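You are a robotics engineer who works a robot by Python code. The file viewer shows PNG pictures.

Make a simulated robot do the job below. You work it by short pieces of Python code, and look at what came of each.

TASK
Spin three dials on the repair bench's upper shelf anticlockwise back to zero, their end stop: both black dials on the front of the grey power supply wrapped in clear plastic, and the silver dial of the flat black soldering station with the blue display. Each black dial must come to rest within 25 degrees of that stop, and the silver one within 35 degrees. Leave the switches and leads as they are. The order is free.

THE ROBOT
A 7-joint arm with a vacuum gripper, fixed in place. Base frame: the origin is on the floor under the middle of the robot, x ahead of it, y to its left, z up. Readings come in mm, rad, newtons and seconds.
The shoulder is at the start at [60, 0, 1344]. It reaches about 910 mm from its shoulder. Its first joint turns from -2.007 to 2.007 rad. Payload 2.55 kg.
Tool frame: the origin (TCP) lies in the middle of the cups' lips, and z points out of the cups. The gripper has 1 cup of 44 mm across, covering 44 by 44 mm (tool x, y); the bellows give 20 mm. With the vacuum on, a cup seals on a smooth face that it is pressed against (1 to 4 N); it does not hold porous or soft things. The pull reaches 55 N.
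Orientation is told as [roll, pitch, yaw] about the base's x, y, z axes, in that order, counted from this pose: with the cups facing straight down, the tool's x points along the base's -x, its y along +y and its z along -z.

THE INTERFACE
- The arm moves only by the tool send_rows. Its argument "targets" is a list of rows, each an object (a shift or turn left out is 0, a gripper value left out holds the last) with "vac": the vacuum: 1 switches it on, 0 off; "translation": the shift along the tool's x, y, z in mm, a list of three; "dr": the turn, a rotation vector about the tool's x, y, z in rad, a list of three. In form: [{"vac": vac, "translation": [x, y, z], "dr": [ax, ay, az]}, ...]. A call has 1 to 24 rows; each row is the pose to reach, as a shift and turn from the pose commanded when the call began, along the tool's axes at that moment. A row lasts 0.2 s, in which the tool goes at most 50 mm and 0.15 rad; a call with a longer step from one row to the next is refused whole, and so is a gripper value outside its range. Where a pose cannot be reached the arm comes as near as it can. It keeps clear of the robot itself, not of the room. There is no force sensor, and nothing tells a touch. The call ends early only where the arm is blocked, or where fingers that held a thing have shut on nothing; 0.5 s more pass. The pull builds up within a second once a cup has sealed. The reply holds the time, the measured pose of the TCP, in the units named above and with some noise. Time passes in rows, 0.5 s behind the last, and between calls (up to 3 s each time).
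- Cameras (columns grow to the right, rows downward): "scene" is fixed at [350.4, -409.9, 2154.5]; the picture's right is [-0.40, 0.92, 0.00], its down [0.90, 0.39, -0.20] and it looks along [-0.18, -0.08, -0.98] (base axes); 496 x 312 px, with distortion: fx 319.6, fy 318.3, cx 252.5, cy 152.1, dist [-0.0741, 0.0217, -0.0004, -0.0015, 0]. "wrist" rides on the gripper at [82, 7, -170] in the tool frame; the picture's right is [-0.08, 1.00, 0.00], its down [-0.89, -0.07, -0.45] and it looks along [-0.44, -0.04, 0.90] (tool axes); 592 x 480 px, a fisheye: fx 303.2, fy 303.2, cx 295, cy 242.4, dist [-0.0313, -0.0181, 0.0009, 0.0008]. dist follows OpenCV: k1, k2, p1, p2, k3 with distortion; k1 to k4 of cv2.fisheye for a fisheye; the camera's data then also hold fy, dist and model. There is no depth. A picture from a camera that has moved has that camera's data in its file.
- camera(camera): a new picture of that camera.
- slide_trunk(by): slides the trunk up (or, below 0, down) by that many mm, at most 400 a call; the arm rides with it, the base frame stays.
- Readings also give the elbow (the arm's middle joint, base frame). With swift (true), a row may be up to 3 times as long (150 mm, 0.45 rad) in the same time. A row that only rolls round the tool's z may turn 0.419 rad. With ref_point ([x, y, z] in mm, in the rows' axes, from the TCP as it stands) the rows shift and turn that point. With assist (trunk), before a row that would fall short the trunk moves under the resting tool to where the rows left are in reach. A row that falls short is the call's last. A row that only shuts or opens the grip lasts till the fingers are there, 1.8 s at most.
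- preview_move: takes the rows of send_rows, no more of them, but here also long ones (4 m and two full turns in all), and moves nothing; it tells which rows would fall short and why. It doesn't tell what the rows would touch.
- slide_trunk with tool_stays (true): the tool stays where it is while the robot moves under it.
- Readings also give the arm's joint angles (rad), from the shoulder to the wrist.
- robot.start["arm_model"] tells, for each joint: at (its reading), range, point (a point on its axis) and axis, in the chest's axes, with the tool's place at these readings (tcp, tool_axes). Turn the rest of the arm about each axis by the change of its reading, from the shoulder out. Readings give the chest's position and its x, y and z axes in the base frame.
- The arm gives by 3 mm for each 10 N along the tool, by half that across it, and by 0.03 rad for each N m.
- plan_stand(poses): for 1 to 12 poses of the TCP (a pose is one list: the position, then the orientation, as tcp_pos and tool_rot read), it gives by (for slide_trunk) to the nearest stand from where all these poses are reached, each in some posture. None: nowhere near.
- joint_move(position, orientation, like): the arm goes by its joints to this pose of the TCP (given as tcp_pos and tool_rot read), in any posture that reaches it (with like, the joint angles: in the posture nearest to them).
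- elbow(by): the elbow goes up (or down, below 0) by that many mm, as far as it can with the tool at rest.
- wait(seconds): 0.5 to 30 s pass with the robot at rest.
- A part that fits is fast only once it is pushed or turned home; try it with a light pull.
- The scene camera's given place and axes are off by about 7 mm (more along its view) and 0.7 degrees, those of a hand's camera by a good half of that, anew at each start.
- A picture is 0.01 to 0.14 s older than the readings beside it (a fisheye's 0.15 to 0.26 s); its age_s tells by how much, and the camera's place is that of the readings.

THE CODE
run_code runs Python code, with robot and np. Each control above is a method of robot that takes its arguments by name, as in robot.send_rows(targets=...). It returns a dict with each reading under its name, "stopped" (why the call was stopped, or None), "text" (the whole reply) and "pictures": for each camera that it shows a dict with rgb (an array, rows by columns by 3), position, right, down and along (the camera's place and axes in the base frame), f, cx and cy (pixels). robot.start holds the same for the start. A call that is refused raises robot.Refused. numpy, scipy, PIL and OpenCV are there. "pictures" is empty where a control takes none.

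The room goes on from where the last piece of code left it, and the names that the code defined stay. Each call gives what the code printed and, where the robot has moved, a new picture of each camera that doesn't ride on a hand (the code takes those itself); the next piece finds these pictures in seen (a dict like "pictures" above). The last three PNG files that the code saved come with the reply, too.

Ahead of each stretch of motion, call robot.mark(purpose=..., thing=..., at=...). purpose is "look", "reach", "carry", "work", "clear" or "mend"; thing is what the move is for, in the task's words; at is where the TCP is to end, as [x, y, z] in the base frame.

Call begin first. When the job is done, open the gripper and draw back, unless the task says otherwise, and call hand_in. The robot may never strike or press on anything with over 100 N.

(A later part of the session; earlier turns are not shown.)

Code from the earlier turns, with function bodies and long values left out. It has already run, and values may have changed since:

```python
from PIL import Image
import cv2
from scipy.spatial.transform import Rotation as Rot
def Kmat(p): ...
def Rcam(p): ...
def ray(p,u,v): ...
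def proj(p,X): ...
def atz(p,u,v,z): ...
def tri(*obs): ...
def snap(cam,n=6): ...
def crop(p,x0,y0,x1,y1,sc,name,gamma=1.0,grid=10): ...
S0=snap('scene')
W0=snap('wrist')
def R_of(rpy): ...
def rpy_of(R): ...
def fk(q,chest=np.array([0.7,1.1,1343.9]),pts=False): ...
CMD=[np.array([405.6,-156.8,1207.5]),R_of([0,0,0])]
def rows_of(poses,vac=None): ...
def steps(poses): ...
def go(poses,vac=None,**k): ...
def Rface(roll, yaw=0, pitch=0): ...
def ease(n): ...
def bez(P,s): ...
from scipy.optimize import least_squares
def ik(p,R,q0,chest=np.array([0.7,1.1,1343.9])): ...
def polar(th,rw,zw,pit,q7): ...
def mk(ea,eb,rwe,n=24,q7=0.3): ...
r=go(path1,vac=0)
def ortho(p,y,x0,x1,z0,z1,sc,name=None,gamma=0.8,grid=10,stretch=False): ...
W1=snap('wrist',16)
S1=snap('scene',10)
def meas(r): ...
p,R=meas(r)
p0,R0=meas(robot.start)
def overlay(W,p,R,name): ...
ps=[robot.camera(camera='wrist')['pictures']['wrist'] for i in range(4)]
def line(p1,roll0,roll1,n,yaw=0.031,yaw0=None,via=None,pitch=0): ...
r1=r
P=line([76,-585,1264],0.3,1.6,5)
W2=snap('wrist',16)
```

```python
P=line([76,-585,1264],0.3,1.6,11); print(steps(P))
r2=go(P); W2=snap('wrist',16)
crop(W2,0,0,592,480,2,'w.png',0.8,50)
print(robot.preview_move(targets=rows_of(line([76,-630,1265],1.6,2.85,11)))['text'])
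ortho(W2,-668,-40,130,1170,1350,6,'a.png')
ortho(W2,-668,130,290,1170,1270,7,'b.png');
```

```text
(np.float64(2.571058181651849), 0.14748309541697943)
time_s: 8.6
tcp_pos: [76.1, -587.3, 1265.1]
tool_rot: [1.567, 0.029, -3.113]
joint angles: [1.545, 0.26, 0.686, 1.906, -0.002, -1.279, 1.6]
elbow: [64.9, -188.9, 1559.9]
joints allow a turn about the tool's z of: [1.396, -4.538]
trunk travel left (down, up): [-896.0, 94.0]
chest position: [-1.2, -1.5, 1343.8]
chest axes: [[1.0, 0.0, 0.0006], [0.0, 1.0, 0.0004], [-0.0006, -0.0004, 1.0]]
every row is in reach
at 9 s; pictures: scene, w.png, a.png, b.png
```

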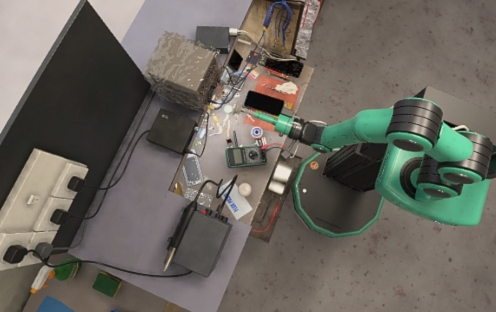

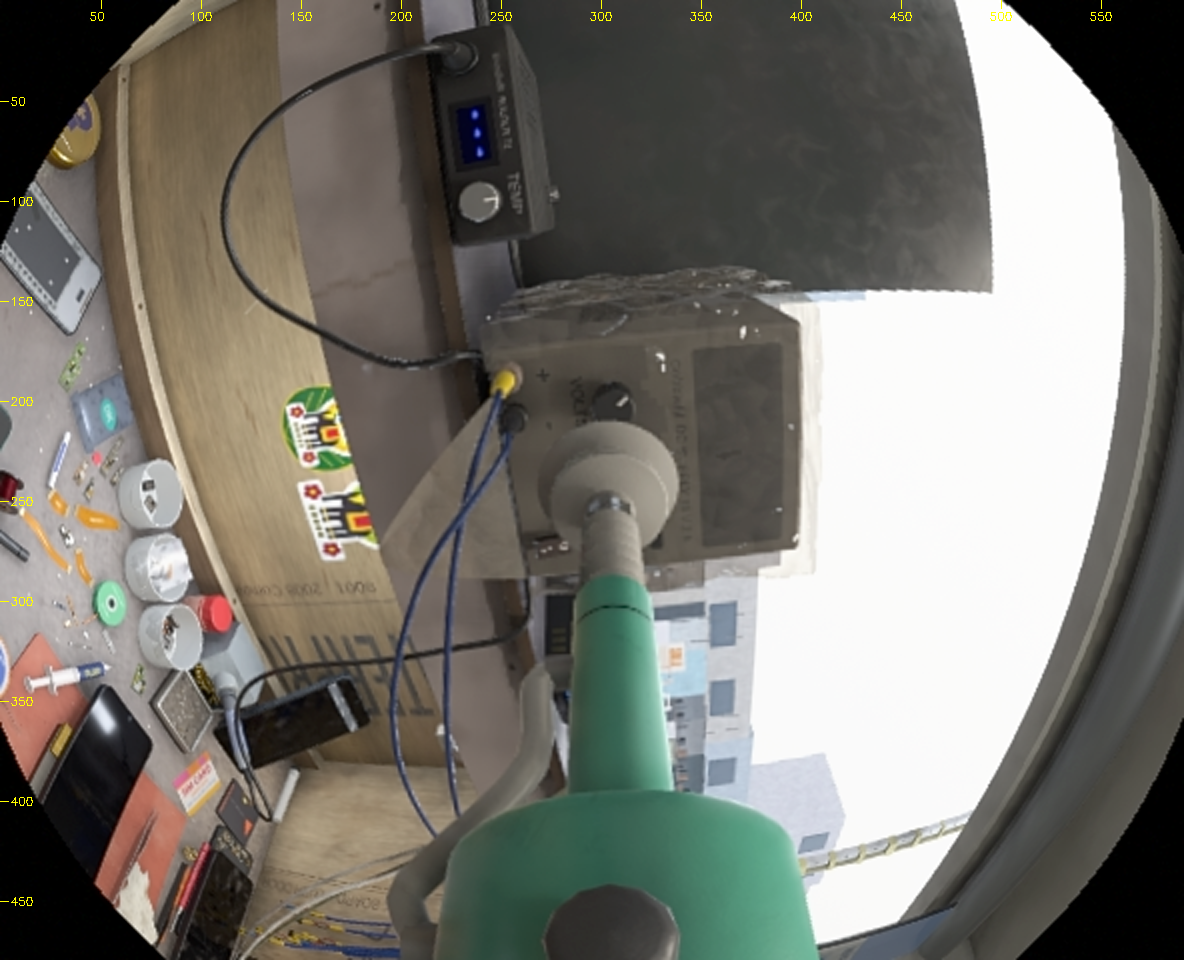

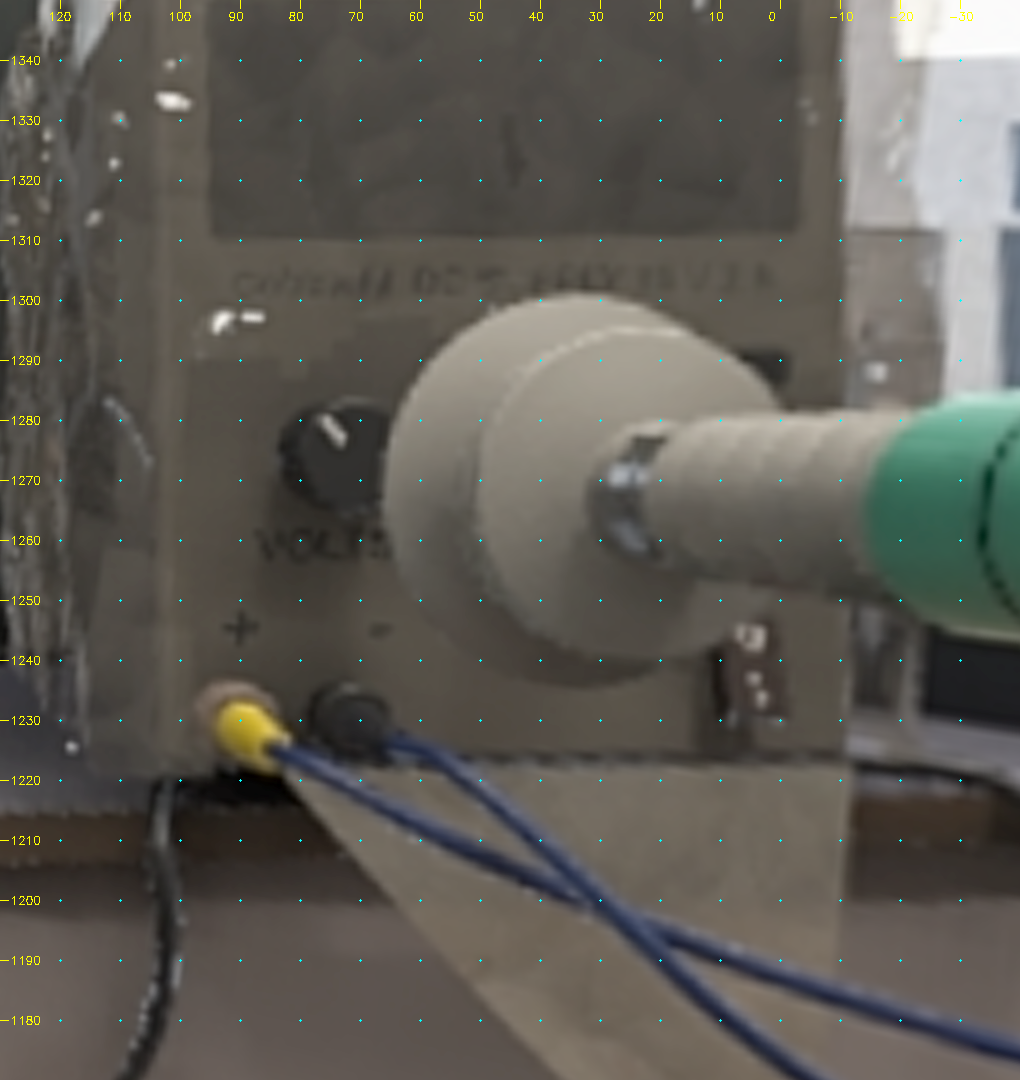

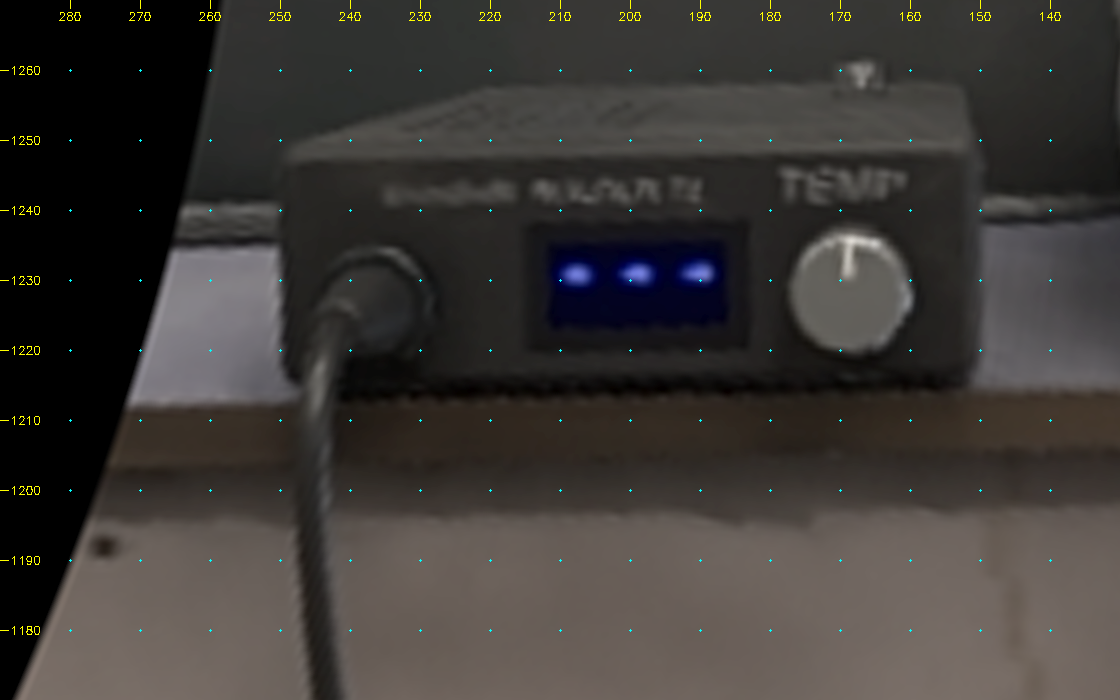

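```python
def o2p(W,y,x1,z1,sc,U,V): return proj(W,[x1-(U+.5)/sc,y,z1-(V+.5)/sc])[0]
# cup outline in W0
from scipy.ndimage import map_coordinates
g=W0['rgb'].astype(float).mean(2); c=np.array([303.6,243.]); E=[]
for a in np.radians(np.arange(170,371,8)):
    rr=np.arange(27,41,0.1); d=np.array([np.cos(a),np.sin(a)]); v=map_coordinates(g,[c[1]+rr*d[1],c[0]+rr*d[0]],order=3)
    i=np.argmin(np.gradient(v)); E.append(c+rr[i]*d)
E=np.array(E)
Rc0=R0.T@Rcam(W0); tc0=np.array([82,6.6,-170.])
VIEWS={};OBS=[]
def addview(name,W,r):
    p,R=meas(r); Rb=Rcam(W)@Rc0.T; pb=W['position']-Rb@tc0
    VIEWS[name]=(W,(p+pb)/2,Rot.from_matrix([R,Rb]).mean().as_matrix())
    print(name,p,pb,fk(r['joint angles'],np.array(r['chest position']))[0])
addview('1',W1,r1);addview('2',W2,r2)
def add(v,d,y=None,x1=None,z1=None,sc=2):
    for k,(U,V) in d.items():
        OBS.append((v,k,o2p(VIEWS[v][0],y,x1,z1,sc,U,V) if y else np.array([(U+.5)/sc-.5,(V+.5)/sc-.5])))
add('1',dict(volts=(300,470),vp=(278,447),plus=(203,673),minus=(344,678),dlr=(766,281),dur=(766,41),dul=(172,42),swo=(711,677)),-668,130,1350,6)
add('2',dict(volts=(355,455),vp=(332,430),plus=(240,627),minus=(380,630),dlr=(797,231),swo=(752,637)),-668,130,1350,6)
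add('1',dict(d1=(523,321),d2=(585,321),d3=(647,321),silver=(787,321),sp=(787,303)),-668,290,1270,7)
add('2',dict(d1=(576,274),d2=(637,273),d3=(698,272),silver=(850,294),sp=(849,278)),-668,290,1270,7)
add('1',dict(f1=(287,130),f2=(348,91),f3=(387,77),f4=(435,54)))
add('2',dict(f1=(331,549),f2=(312,490),f3=(307,459),f4=(296,408),dur=(783,541),dul=(783,343)))
def camof(W,p,R,cal):
    q=dict(W); Rc=R@Rot.from_rotvec(cal[3:6]).as_matrix()@Rc0
    q['position']=p+R@(tc0+cal[:3]); q['right'],q['down'],q['along']=Rc.T; return q
def BA(verbose=True):
    vs=list(VIEWS); ks=[k for k in dict.fromkeys(k for _,k,_ in OBS) if sum(o[1]==k for o in OBS)>1]
    X0=[tri(*[(VIEWS[v][0],*uv) for v,kk,uv in OBS if kk==k])[0] for k in ks]
    def unpack(x):
        cal=x[:6]; cams={};poses={}
        for i,v in enumerate(vs):
            d=x[6+6*i:12+6*i]; W,p,R=VIEWS[v]; poses[v]=(p+d[:3],Rot.from_rotvec(d[3:]).as_matrix()@R); cams[v]=camof(W,*poses[v],cal)
        return cal,cams,dict(zip(ks,x[6+6*len(vs):].reshape(-1,3))),poses
    def f(x):
        cal,cams,X,_=unpack(x); res=[cal[:3]/4,cal[3:]/0.007]
        for i in range(len(vs)): d=x[6+6*i:12+6*i]; res+=[d[:3]/0.6,d[3:]/0.002]
        ct=camof(W0,np.zeros(3),np.eye(3),cal)
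        res.append(np.array([np.linalg.norm(atz(ct,u,v,-0.5)[:2])-22 for u,v in E[::2]])/0.4)
        for v,k,uv in OBS:
            if k in X: res.append((proj(cams[v],X[k])[0]-uv)/0.4)
        return np.concatenate(res)
    s=least_squares(f,np.r_[np.zeros(6+6*len(vs)),np.ravel(X0)],x_scale='jac',loss='soft_l1',f_scale=2)
    cal,cams,X,poses=unpack(s.x); sd=np.sqrt(np.diag(np.linalg.inv(s.jac.T@s.jac)))
    if verbose:
        print('cost',s.cost,'cal',cal,sd[:6])
        for v in vs: print(v,poses[v][0],poses[v][1][:,2])
        for i,k in enumerate(ks): print(k,X[k],sd[6+6*len(vs)+3*i:][:3],[round(float(np.linalg.norm(proj(cams[v],X[k])[0]-uv)),2) for v,kk,uv in OBS if kk==k])
    return cal,cams,X
cal,cams,X=BA()
def aty(p,u,v,y):
    o,d=ray(p,u,v); return o+d*(y-o[1])/d[1]
print('amps',aty(cams['1'],*o2p(W1,-668,130,1350,6,513,471),X['vp'][1]-1))
```

```text
1 [  75.7 -564.1 1260.4] [  75.999 -564.843 1259.08 ] [  74.457 -566.411 1259.495]
2 [  76.1 -587.3 1265.1] [  75.248 -586.518 1264.769] [  74.007 -587.956 1264.679]
cost 10.854459196179835 cal [ 2.509 -3.408  1.813  0.011 -0.001  0.001] [1.074 0.859 1.5   0.004 0.006 0.007]
1 [  75.568 -564.359 1259.942] [ 0.03  -1.    -0.004]
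2 [  75.955 -587.022 1264.733] [ 0.029 -1.    -0.004]
volts [  74.33  -668.918 1268.001] [0.78  3.095 0.692] [0.25, 0.23]
vp [  77.894 -669.833 1272.142] [0.763 3.118 0.716] [0.23, 0.2]
plus [  89.868 -683.982 1237.418] [0.735 3.332 0.675] [0.09, 0.09]
minus [  64.94  -684.992 1236.728] [0.877 3.443 0.676] [0.14, 0.14]
dlr [ -10.753 -688.401 1307.793] [1.81  3.995 1.257] [0.34, 0.32]
dur [ -11.719 -688.109 1351.453] [1.978 4.219 1.792] [0.67, 0.56]
dul [  94.839 -687.265 1349.922] [0.96  4.06  1.658] [0.11, 0.1]
swo [   1.397 -681.183 1236.012] [1.579 3.681 0.851] [0.05, 0.05]
d1 [ 213.333 -680.17  1222.695] [1.629 3.137 1.225] [0.04, 0.04]
d2 [ 204.355 -680.621 1222.752] [1.521 3.138 1.173] [0.06, 0.06]
d3 [ 195.345 -681.075 1222.809] [1.416 3.141 1.123] [0.08, 0.07]
silver [ 172.051 -671.424 1221.368] [1.123 2.921 0.985] [0.12, 0.11]
sp [ 172.06  -671.005 1223.811] [1.116 2.916 0.976] [0.03, 0.03]
f1 [ -74.662 -833.233 1011.95 ] [ 5.715 12.98   7.249] [0.07, 0.08]
f2 [ -18.63  -835.923 1009.987] [ 3.888 12.027  6.827] [0.06, 0.06]
f3 [  14.867 -821.967 1021.907] [ 2.916 10.692  6.009] [0.44, 0.48]
f4 [  52.125 -838.483 1015.347] [ 2.325 11.016  6.201] [0.62, 0.66]
amps [  38.201 -670.833 1268.585]
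at 9 s; pictures: none, as the robot has not moved
```

```python
OFF=np.array([-0.9,-1.8,0.4])
robot.mark(purpose='reach',thing='black VOLTS dial of the power supply',at=[73.8,-645,1268])
P=line(np.array([73.8,-645,1268])-OFF,1.6,2.85,11); print(steps(P))
r3=go(P); W3=snap('wrist',16); addview('3',W3,r3)
crop(W3,0,0,592,480,2,'w.png',0.8,50)
C3=camof(*VIEWS['3'],cal)
ortho(C3,-685,-40,130,1190,1370,6,'a.png')
ortho(C3,-680,130,290,1170,1270,7,'b.png');
```

```text
(np.float64(6.6169678589654355), 0.14181066867017258)
time_s: 11.7
tcp_pos: [73.9, -645.7, 1267.8]
tool_rot: [1.564, 1.281, -3.118]
joint angles: [1.552, 0.382, 0.625, 1.716, -0.012, -1.15, 2.855]
elbow: [63.6, -211.6, 1546.1]
joints allow a turn about the tool's z of: [0.0, -5.76]
trunk travel left (down, up): [-896.0, 94.0]
chest position: [-1.3, -1.9, 1343.8]
chest axes: [[1.0, 0.0, 0.0007], [0.0, 1.0, 0.0006], [-0.0007, -0.0006, 1.0]]
3 [  73.9 -645.7 1267.8] [  74.173 -644.03  1268.916] [  73.287 -646.735 1267.951]
at 12 s; pictures: scene, w.png, a.png, b.png
```

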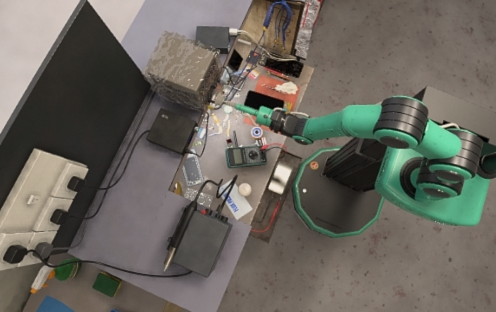

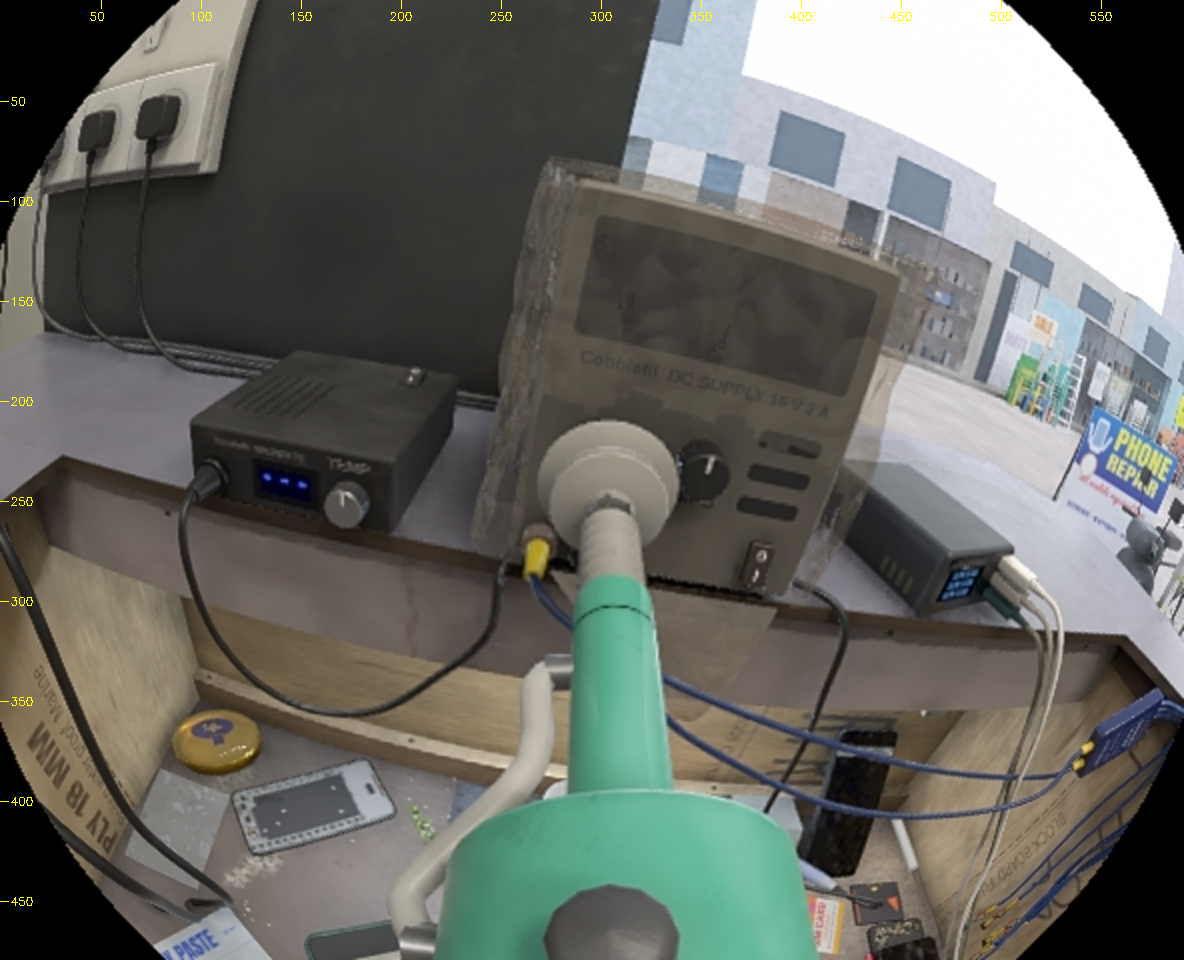

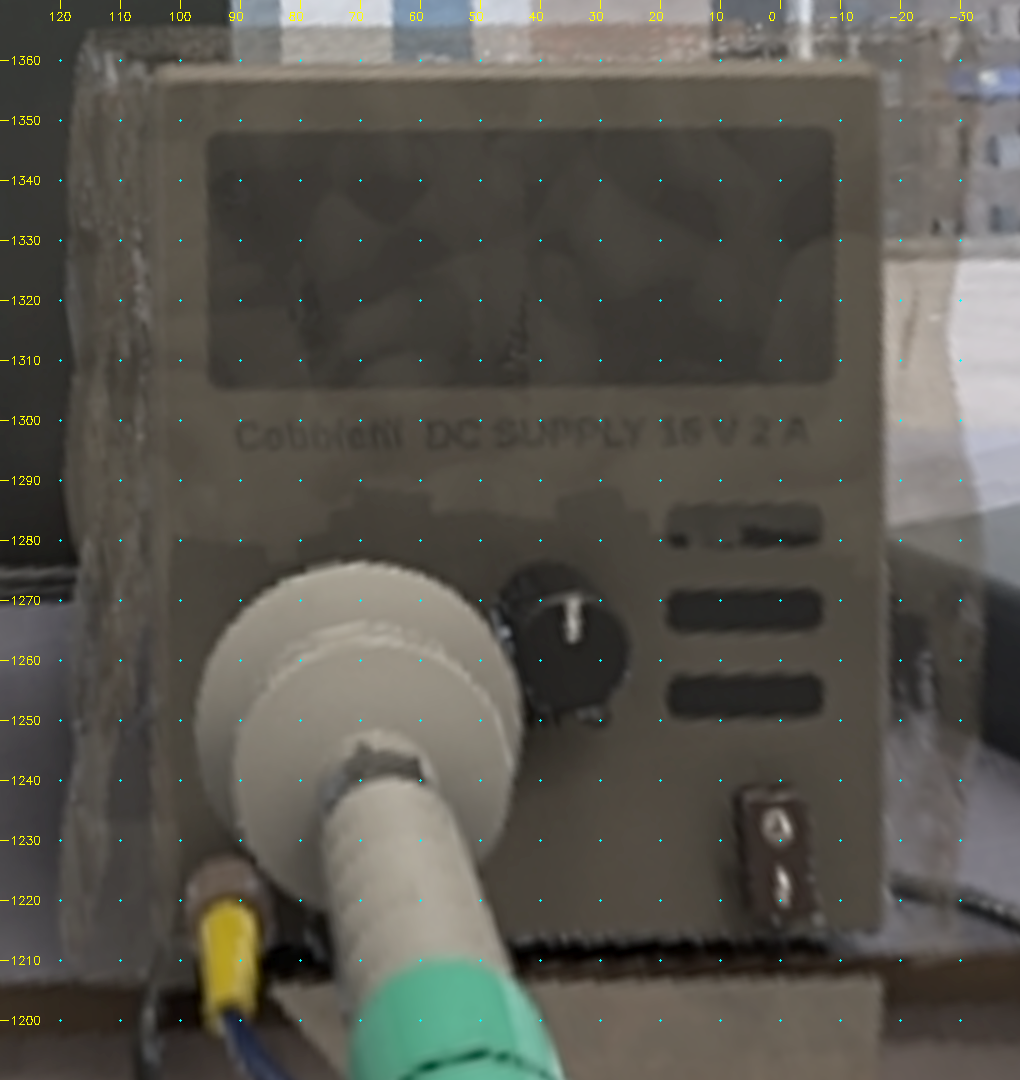

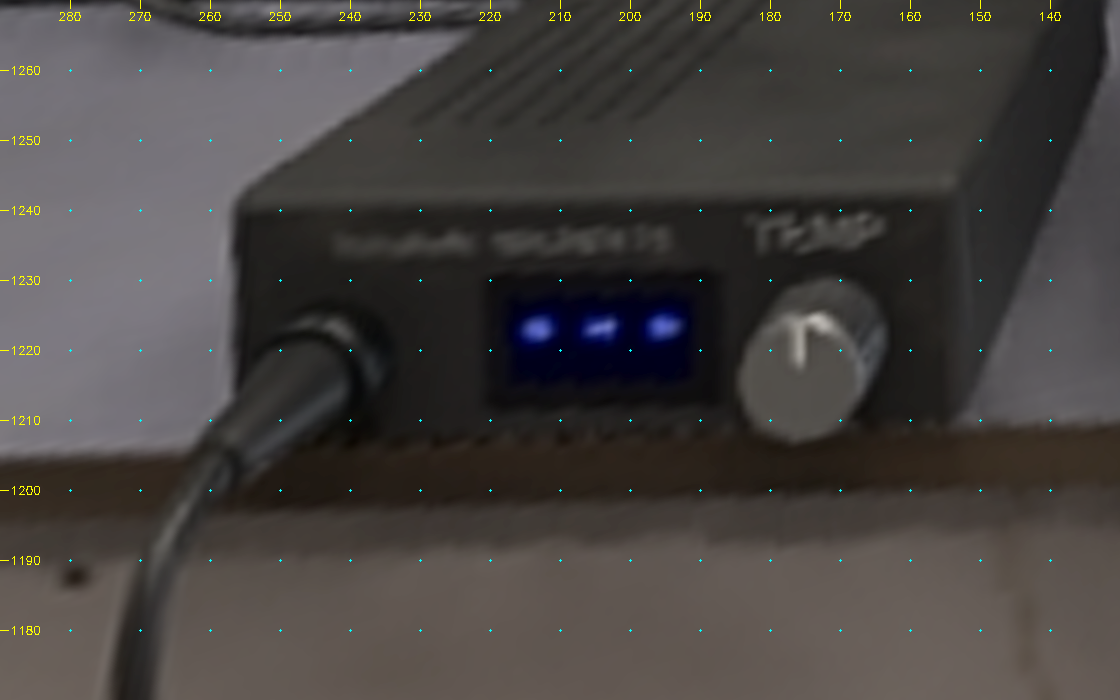

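```python
def addc(v,C,d,y,x1,z1,sc):
    for k,(U,V) in d.items(): OBS.append((v,k,o2p(C,y,x1,z1,sc,U,V)))
addc('3',C3,dict(amps=(573,650),ap=(573,619),dlr=(836,382),dur=(834,127),dul=(207,131),swo=(778,826),v2=(745,610),v3=(745,695)),-685,130,1370,6)
addc('3',C3,dict(d1=(537,329),d2=(601,328),d3=(664,326),silver=(801,377),sp=(800,365)),-680,290,1270,7)
add('1',dict(amps=(513,471),ap=(514,440),v2=(682,495),v3=(682,577)),-668,130,1350,6)
cal,cams,X=BA()
```

```text
cost 16.941908986351798 cal [ 2.973 -3.535  1.482  0.01  -0.002  0.001] [0.871 0.781 1.366 0.003 0.004 0.007]
1 [  75.628 -564.54  1259.981] [ 0.03  -1.    -0.004]
2 [  75.989 -587.127 1264.384] [ 0.028 -1.    -0.004]
3 [  73.949 -644.574 1268.629] [ 0.03  -1.    -0.002]
volts [  74.629 -667.518 1267.713] [0.57  2.035 0.542] [0.27, 0.24]
vp [  78.178 -668.421 1271.841] [0.561 2.049 0.549] [0.24, 0.22]
plus [  90.099 -682.624 1237.279] [0.561 2.153 0.59 ] [0.07, 0.06]
minus [  65.294 -683.461 1236.568] [0.641 2.223 0.593] [0.11, 0.11]
dlr [  -9.473 -684.728 1306.685] [1.012 2.008 0.807] [0.13, 0.66, 0.33]
dur [  -9.404 -683.988 1349.347] [1.224 2.228 0.972] [0.46, 1.11, 0.51]
dul [  95.314 -683.861 1348.516] [0.758 1.984 0.739] [0.24, 0.32, 0.12]
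swo [   2.401 -678.805 1235.751] [0.851 1.836 0.777] [0.06, 0.1, 0.05]
d1 [ 213.458 -679.999 1222.713] [1.108 1.67  1.157] [0.14, 0.18, 0.09]
d2 [ 204.411 -680.206 1222.758] [1.045 1.664 1.103] [0.14, 0.15, 0.06]
d3 [ 195.439 -680.531 1222.829] [0.986 1.663 1.051] [0.11, 0.21, 0.16]
silver [ 172.204 -671.604 1221.341] [0.827 1.567 0.917] [0.24, 0.24, 0.13]
sp [ 172.052 -670.629 1223.744] [0.815 1.551 0.908] [0.15, 0.09, 0.18]
f1 [ -72.15  -827.783 1014.535] [4.271 8.917 5.212] [0.16, 0.18]
f2 [ -17.138 -831.487 1012.134] [3.076 8.265 4.88 ] [0.15, 0.17]
f3 [  15.853 -818.354 1023.606] [2.433 7.34  4.292] [0.34, 0.37]
f4 [  52.7   -835.35  1016.858] [2.125 7.884 4.55 ] [0.71, 0.74]
amps [  38.415 -669.379 1268.341] [0.613 1.656 0.577] [0.17, 0.23]
ap [  38.476 -668.891 1273.338] [0.612 1.651 0.571] [0.07, 0.1]
v2 [   5.687 -683.992 1268.758] [0.822 1.893 0.724] [0.04, 0.05]
v3 [   5.552 -684.362 1254.424] [0.821 1.895 0.745] [0.0, 0.0]
at 12 s; pictures: none, as the robot has not moved
```

```python
OFF=np.array([-0.7,-1.5,0.6])
robot.mark(purpose='reach',thing='black VOLTS dial of the power supply',at=[74.8,-674,1268])
P=line(np.array([74.8,-674,1268])-OFF,2.85,2.85,5); print(steps(P))
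r4=go(P); W4=snap('wrist',16)
def view(W,r):
    p,R=meas(r); Rb=Rcam(W)@Rc0.T; pb=W['position']-Rb@tc0
    print('tcp',(p+pb)/2)
    return camof(W,(p+pb)/2,Rot.from_matrix([R,Rb]).mean().as_matrix(),cal)
C4=view(W4,r4)
def side(Ws,name,box=(255,195,355,320),sc=6):
    x0,y0,x1,y1=box
    im=np.hstack([cv2.resize(W['rgb'][y0:y1,x0:x1],None,fx=sc,fy=sc,interpolation=cv2.INTER_CUBIC) for W in Ws])
    Image.fromarray(im).save(name)
def cupedge(W):
    g=W['rgb'].astype(float).mean(2)[:,300:308].mean(1); rr=np.arange(203,226,.05)
    v=np.gradient(map_coordinates(g,[rr],order=3)); return rr[np.argmax(v)]
print(cupedge(W0),cupedge(W3),cupedge(W4))
side([W3,W4],'c.png')
ortho(C4,-684,-40,130,1190,1370,6,'a.png');
```

```text
(np.float64(7.2692772460540835), 0.0)
time_s: 13.1
tcp_pos: [74.5, -673.4, 1267.9]
tool_rot: [1.564, 1.281, -3.118]
joint angles: [1.552, 0.454, 0.59, 1.618, -0.01, -1.089, 2.855]
elbow: [63.2, -223.8, 1530.3]
joints allow a turn about the tool's z of: [0.0, -5.76]
trunk travel left (down, up): [-896.0, 94.0]
chest position: [-0.5, -1.4, 1343.9]
chest axes: [[1.0, 0.0, 0.0007], [0.0, 1.0, 0.0008], [-0.0007, -0.0008, 1.0]]
tcp [  75.014 -673.348 1268.689]
210.4500000000017 210.30000000000166 210.30000000000166
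at 13 s; pictures: scene, c.png, a.png
```

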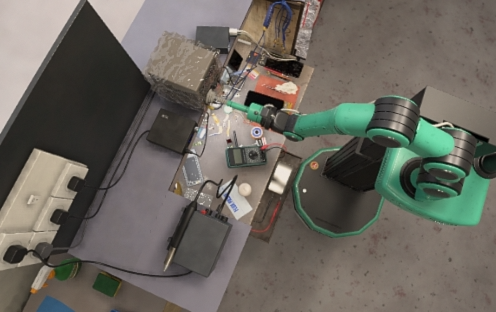

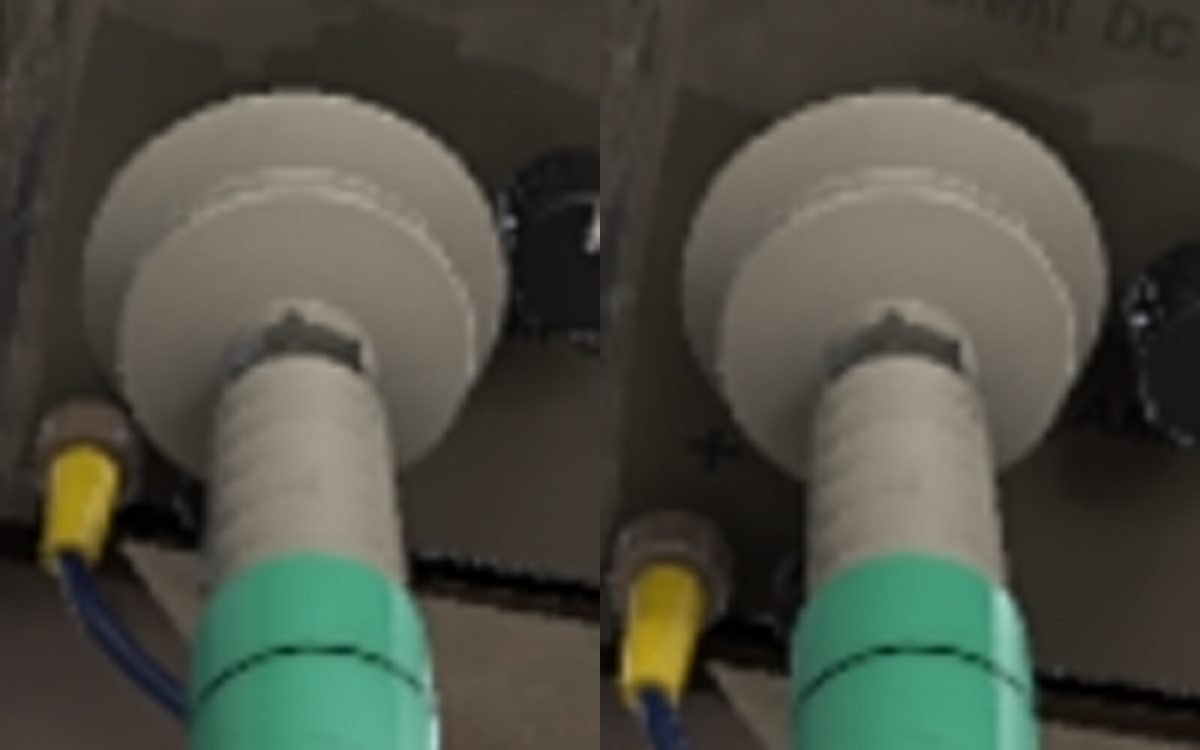

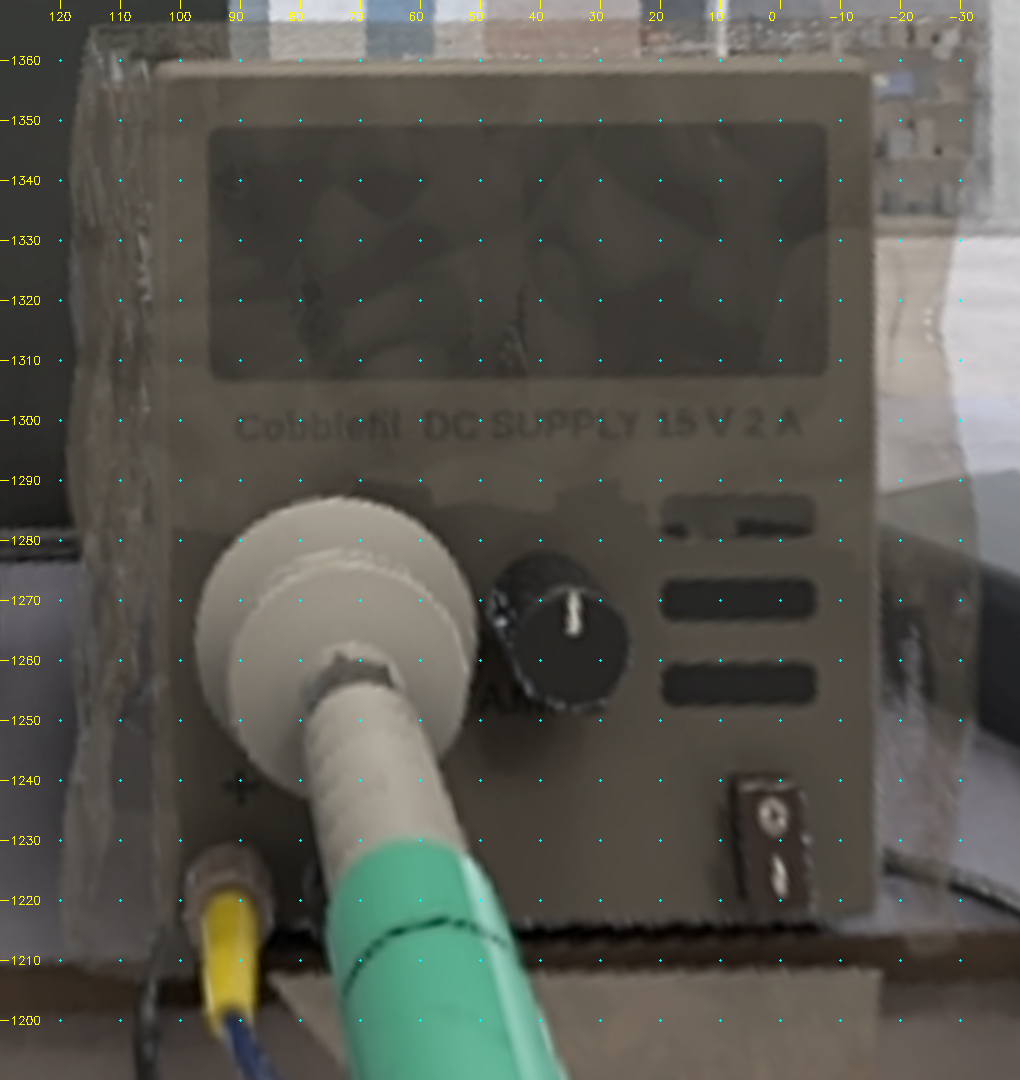

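```python
for rr,c in [(r1,[77.336,-562.733,1260]),(r2,[76,-585,1264]),(r3,[74.7,-643.2,1267.6]),(r4,CMD[0])]:
    print(fk(rr['joint angles'],np.array([0,0,1343.9]))[0]-c, np.array(rr['tcp_pos'])-c)
S4=snap('scene',16)
def shift(A,B,box):
    x0,y0,x1,y1=box
    a=cv2.cvtColor(A[y0:y1,x0:x1],cv2.COLOR_RGB2GRAY).astype(np.float32);b=cv2.cvtColor(B[y0:y1,x0:x1],cv2.COLOR_RGB2GRAY).astype(np.float32)
    cc,M=cv2.findTransformECC(a,b,np.eye(2,3,dtype=np.float32),cv2.MOTION_TRANSLATION,(3,100,1e-6),None,1); return round(cc,3),M[:,2]
BOX=dict(psu=(145,30,205,85),sold=(143,108,185,156),ref=(20,150,90,250))
for k,b in BOX.items(): print(k,shift(S0['rgb'],S4['rgb'],b))
crop(S4,185,65,265,135,13,'c.png',0.7)
print(proj(S4,[[74.8,-673.4,1268],X['amps'],X['silver']]))
```

```text
[-1.579 -2.278 -0.405] [-1.636 -1.367  0.4  ]
[-0.793 -1.456  0.779] [ 0.1 -2.3  1.1]
[-0.113 -1.635  0.451] [-0.8 -2.5  0.2]
[-0.948 -0.982  0.729] [-1.  -0.9  0.5]
psu (1.0, array([ 0.001, -0.003], dtype=float32))
sold (1.0, array([-0.003,  0.005], dtype=float32))
ref (1.0, array([ 0.014, -0.001], dtype=float32))
[[207.77   92.45 ]
 [214.194  82.389]
 [196.769 126.101]]
at 13 s; pictures: c.png
```

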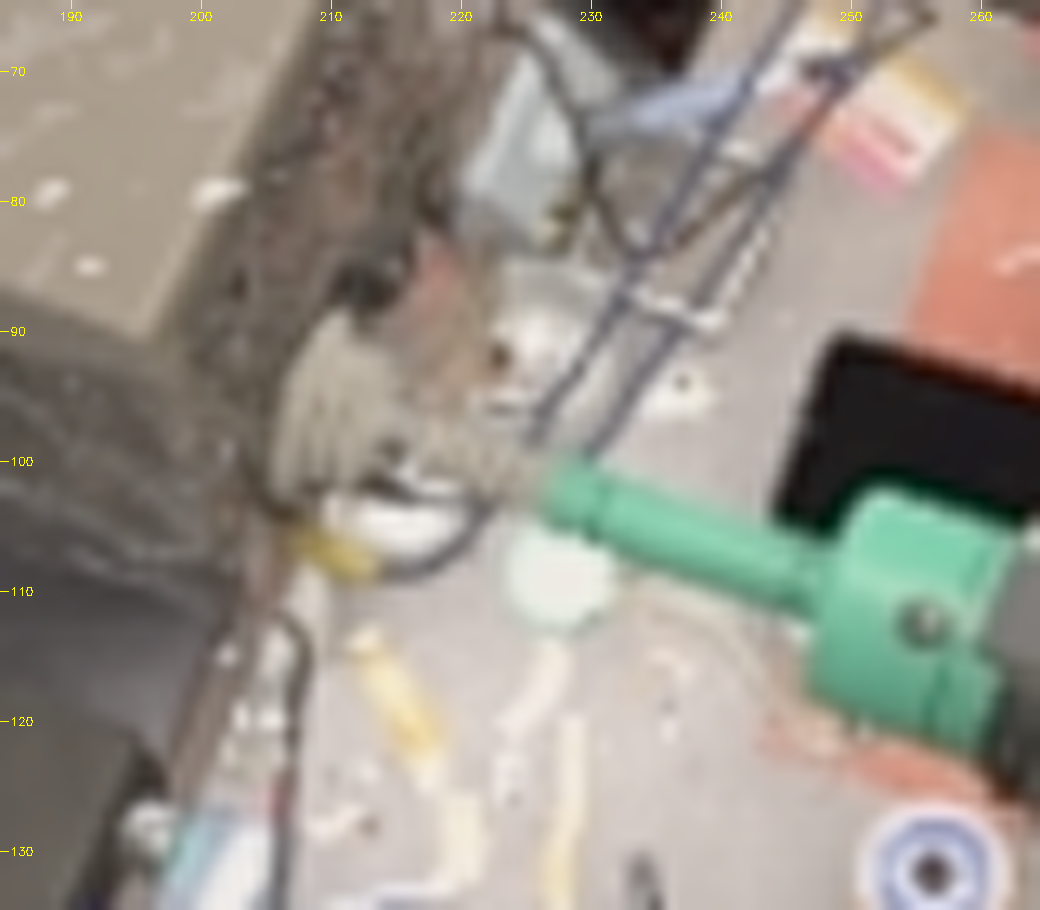

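```python
addview('4',W4,r4)
addc('4',C4,dict(amps=(573,648),ap=(573,612),dlr=(828,376),dur=(827,123),dul=(209,128),swo=(772,816),v2=(739,599),v3=(739,684),plus=(241,786)),-684,130,1370,6)
cal,cams,X=BA()
ortho(cams['4'],-680,130,290,1170,1270,7,'b.png');
crop(W4,240,180,400,320,7,'c.png',0.6)
```

```text
4 [  74.5 -673.4 1267.9] [  75.527 -673.296 1269.478] [  74.052 -674.882 1268.129]
cost 22.392264991527405 cal [ 2.983 -3.56   0.42   0.01  -0.     0.001] [0.842 0.777 1.346 0.003 0.004 0.007]
1 [  75.547 -564.599 1259.783] [ 0.03  -1.    -0.004]
2 [  76.051 -587.343 1264.332] [ 0.028 -1.    -0.004]
3 [  73.962 -645.183 1268.817] [ 0.03  -1.    -0.002]
4 [  75.021 -672.167 1268.755] [ 0.029 -1.    -0.002]
volts [  74.525 -668.906 1267.682] [0.531 1.917 0.516] [0.26, 0.24]
vp [  78.1   -669.824 1271.845] [0.522 1.929 0.522] [0.23, 0.21]
plus [  89.876 -685.486 1237.086] [0.457 1.52  0.555] [0.32, 0.25, 0.16]
minus [  65.128 -685.09  1236.276] [0.605 2.081 0.567] [0.11, 0.1]
dlr [ -10.169 -685.963 1306.81 ] [0.894 1.703 0.76 ] [0.03, 0.83, 0.26, 0.21]
dur [ -10.175 -685.749 1349.871] [1.129 1.919 0.869] [0.44, 1.22, 0.29, 0.18]
dul [  95.339 -685.311 1349.042] [0.708 1.759 0.619] [0.28, 0.44, 0.23, 0.2]
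swo [   1.892 -680.329 1235.405] [0.74  1.587 0.761] [0.2, 0.16, 0.12, 0.3]
d1 [ 214.557 -681.359 1222.349] [1.01  1.516 1.147] [0.13, 0.16, 0.08]
d2 [ 205.432 -681.571 1222.393] [0.953 1.507 1.093] [0.13, 0.14, 0.05]
d3 [ 196.384 -681.902 1222.462] [0.901 1.503 1.04 ] [0.11, 0.21, 0.16]
silver [ 172.933 -672.869 1220.966] [0.762 1.415 0.902] [0.23, 0.24, 0.12]
sp [ 172.775 -671.877 1223.389] [0.75  1.401 0.894] [0.13, 0.08, 0.17]
f1 [ -74.632 -833.766 1010.635] [4.162 8.557 4.994] [0.18, 0.2]
f2 [ -18.658 -837.211 1008.329] [3.025 7.897 4.643] [0.15, 0.17]
f3 [  14.91  -823.484 1020.173] [2.416 7.012 4.074] [0.35, 0.38]
f4 [  52.322 -840.657 1013.33 ] [2.135 7.554 4.324] [0.69, 0.72]
amps [  38.147 -670.419 1268.187] [0.519 1.436 0.544] [0.27, 0.2, 0.18]
ap [  38.055 -670.603 1273.383] [0.521 1.443 0.538] [0.36, 0.07, 0.29]
v2 [   5.003 -685.734 1268.703] [0.711 1.641 0.699] [0.17, 0.06, 0.14]
v3 [   4.929 -685.943 1254.22 ] [0.708 1.64  0.725] [0.04, 0.02, 0.04]
at 13 s; pictures: b.png, c.png
```

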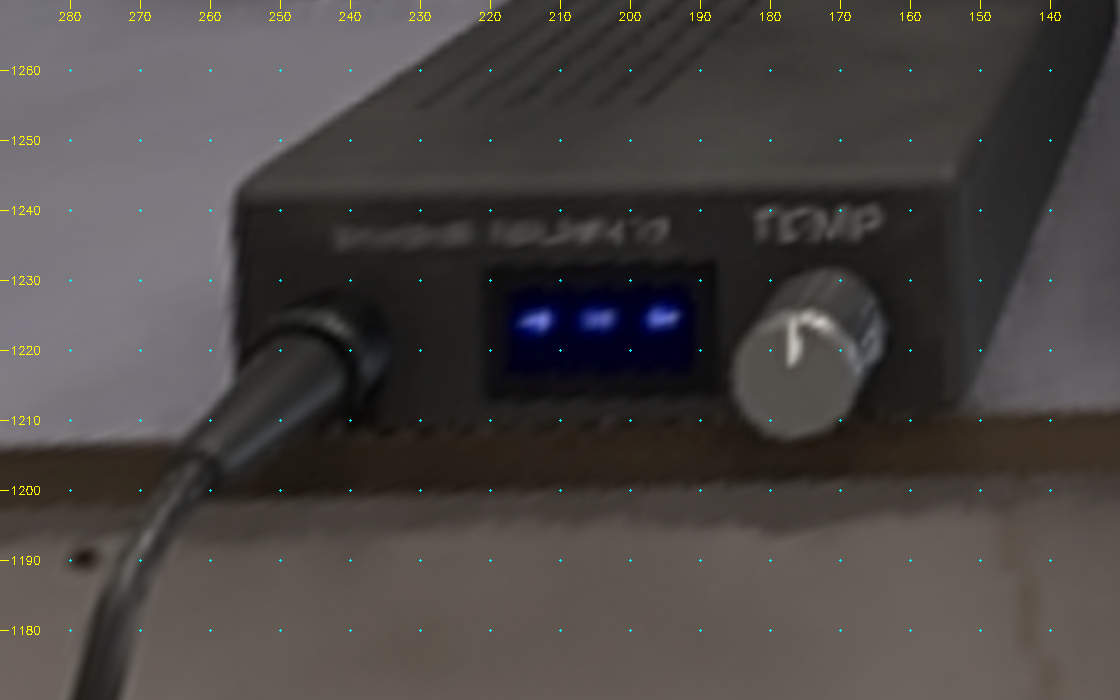

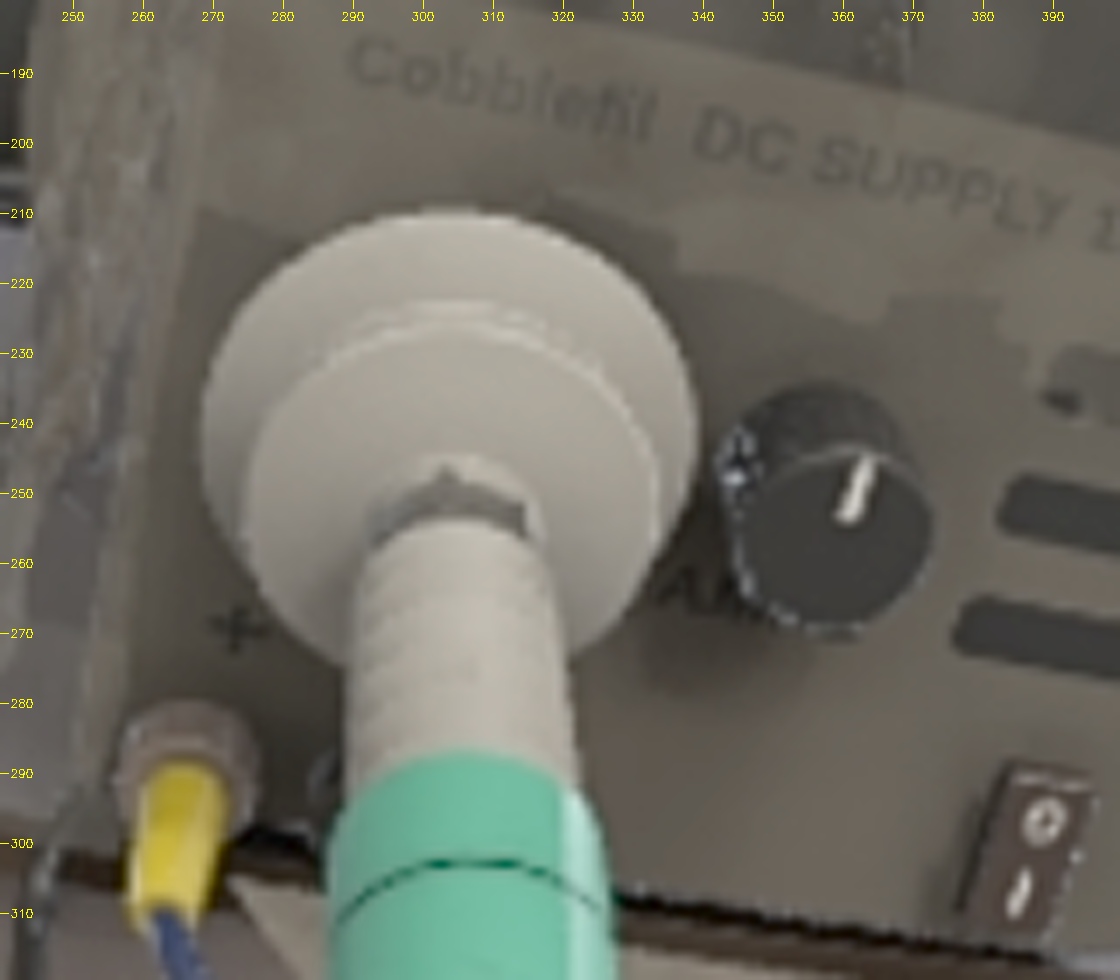

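```python
from scipy.ndimage import gaussian_filter
def hp(W,s1=0.8,s2=4):
    g=np.log(W['rgb'].astype(float).mean(2)+10); return gaussian_filter(g,s1)-gaussian_filter(g,s2)
def panel_pts():
    P=[]
    for (x0,x1,z0,z1) in [(-12,98,1293,1312),(-12,98,1343,1355),(-13,-4,1312,1343),(90,99,1312,1343),(-10,22,1247,1275)]:
        xx,zz=np.meshgrid(np.arange(x0,x1,.7),np.arange(z0,z1,.7)); P.append(np.c_[xx.ravel(),-685.5+0.01*(xx.ravel()-45),zz.ravel()])
    return np.vstack(P)
PP=panel_pts()
def samp(h,uv): return map_coordinates(h,[uv[:,1],uv[:,0]],order=1)
def relmove(CA,WB,t0,PP=PP,rot=False):
    a=samp(hp(CA),proj(CA,PP)); hb=hp(WB)
    def f(x):
        q=dict(CA); q['position']=CA['position']+x[:3]
        if rot: q['right'],q['down'],q['along']=(Rot.from_rotvec(x[3:6]/100).as_matrix()@Rcam(CA)).T
        return samp(hb,proj(q,PP))-a
    s=least_squares(f,np.r_[t0,[0.01]*(3 if rot else 0)],diff_step=None,loss='soft_l1',f_scale=0.01); return s.x,np.std(s.fun)/np.std(a)
print(relmove(cams['3'],W4,[1,-28,0.01])); print(relmove(cams['3'],W4,[1,-28,0.01],rot=True))
print('far',shift(W3['rgb'],W4['rgb'],(380,50,480,115)),shift(W3['rgb'],W4['rgb'],(320,5,370,75)))
```

```text
(array([  1.06 , -27.003,  -0.321]), np.float64(0.1334977821776775))
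(array([  1.739, -27.365,  -0.157,   0.156,   0.185,  -0.317]), np.float64(0.1297098408377443))
far (0.98, array([0.368, 0.039], dtype=float32)) (0.993, array([ 0.755, -0.066], dtype=float32))
at 13 s; pictures: none, as the robot has not moved
```

```python
robot.mark(purpose='work',thing='black VOLTS dial of the power supply',at=[74.8,-677,1268])
P=line(CMD[0]+[0,-3,-0.4],2.85,2.85,2)
r5=go(P); W5=snap('wrist',16); C5=view(W5,r5)
print(fk(r5['joint angles'],np.array([0,0,1343.9]))[0]-CMD[0])
print(relmove(cams['4'],W5,[0.01,-2,0.01])); print(relmove(cams['4'],W5,[0.01,-2,0.01],rot=True))
print(cupedge(W4),cupedge(W5))
S5=snap('scene',10)
for k,b in BOX.items(): print(k,shift(S0['rgb'],S5['rgb'],b))
side([W4,W5],'c.png')
```

```text
time_s: 13.7
tcp_pos: [74.3, -676.5, 1267.0]
tool_rot: [1.566, 1.28, -3.119]
joint angles: [1.55, 0.463, 0.588, 1.607, -0.009, -1.086, 2.855]
elbow: [64.5, -224.0, 1531.8]
joints allow a turn about the tool's z of: [0.0, -5.76]
trunk travel left (down, up): [-896.0, 94.0]
chest position: [-0.5, -1.3, 1343.9]
chest axes: [[1.0, 0.0, 0.0007], [0.0, 1.0, 0.0007], [-0.0007, -0.0007, 1.0]]
tcp [  75.431 -676.605 1268.028]
[ 0.208 -0.61   0.412]
(array([ 0.461, -3.718,  0.396]), np.float64(0.0968041955128733))
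(array([ 0.427, -3.721,  0.441,  0.024, -0.002,  0.017]), np.float64(0.09676680870366278))
210.30000000000166 210.4500000000017
psu (1.0, array([-0.001, -0.005], dtype=float32))
sold (1.0, array([0.004, 0.003], dtype=float32))
ref (1.0, array([ 0.013, -0.001], dtype=float32))
at 14 s; pictures: scene, c.png
```

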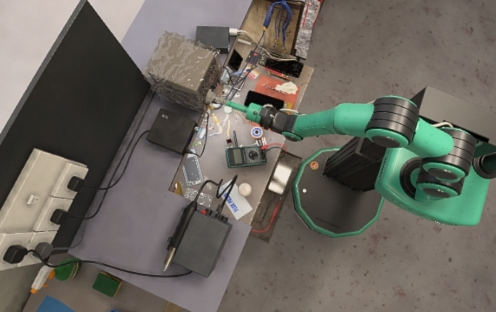

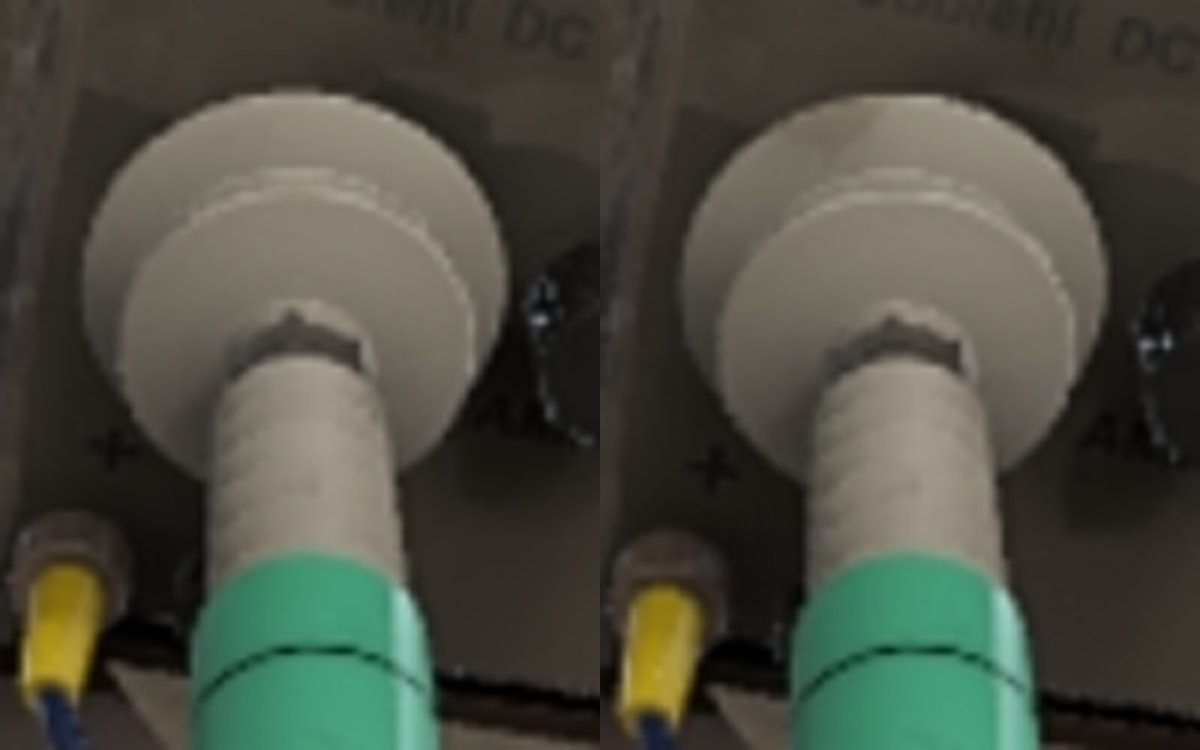

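```python
def give(W,ref=None):
    cc,s=shift((ref or W4)['rgb'],W['rgb'],(288,238,320,262)); return round(float(s[1])/0.85,2),cc
print('give',give(W3),give(W5))
robot.mark(purpose='work',thing='black VOLTS dial of the power supply',at=[74.8,-681,1268])
pp=CMD[0]+[-0.3,-4,-0.4]
P=line(pp,2.85,2.85,2)+[(pp,Rface(2.85+(0.55-2.85)*s,0.031)) for s in ease(19)]
print(steps(P))
r6=go(P); W6=snap('wrist',16); C6=view(W6,r6)
print(cupedge(W6))
S6=snap('scene',10)
for k,b in BOX.items(): print(k,shift(S0['rgb'],S6['rgb'],b))
side([W5,W6],'c.png')
ortho(C6,-685,-40,130,1190,1370,6,'a.png');
```

```text
give (0.03, 0.995) (0.58, 0.888)
(np.float64(2.015564437074642), 0.15123195801137182)
time_s: 18.3
tcp_pos: [72.5, -680.2, 1267.8]
tool_rot: [1.568, -1.022, -3.109]
joint angles: [1.553, 0.463, 0.606, 1.576, -0.014, -1.073, 0.553]
elbow: [63.8, -226.0, 1527.3]
joints allow a turn about the tool's z of: [2.443, -3.491]
trunk travel left (down, up): [-896.0, 94.0]
chest position: [-0.6, -1.1, 1343.9]
chest axes: [[1.0, 0.0, 0.0007], [0.0, 1.0, 0.0006], [-0.0007, -0.0006, 1.0]]
tcp [  73.523 -680.736 1267.87 ]
213.30000000000234
psu (1.0, array([-0.004,  0.002], dtype=float32))
sold (1.0, array([0.002, 0.001], dtype=float32))
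ref (1.0, array([0.013, 0.   ], dtype=float32))
at 18 s; pictures: scene, c.png, a.png
```

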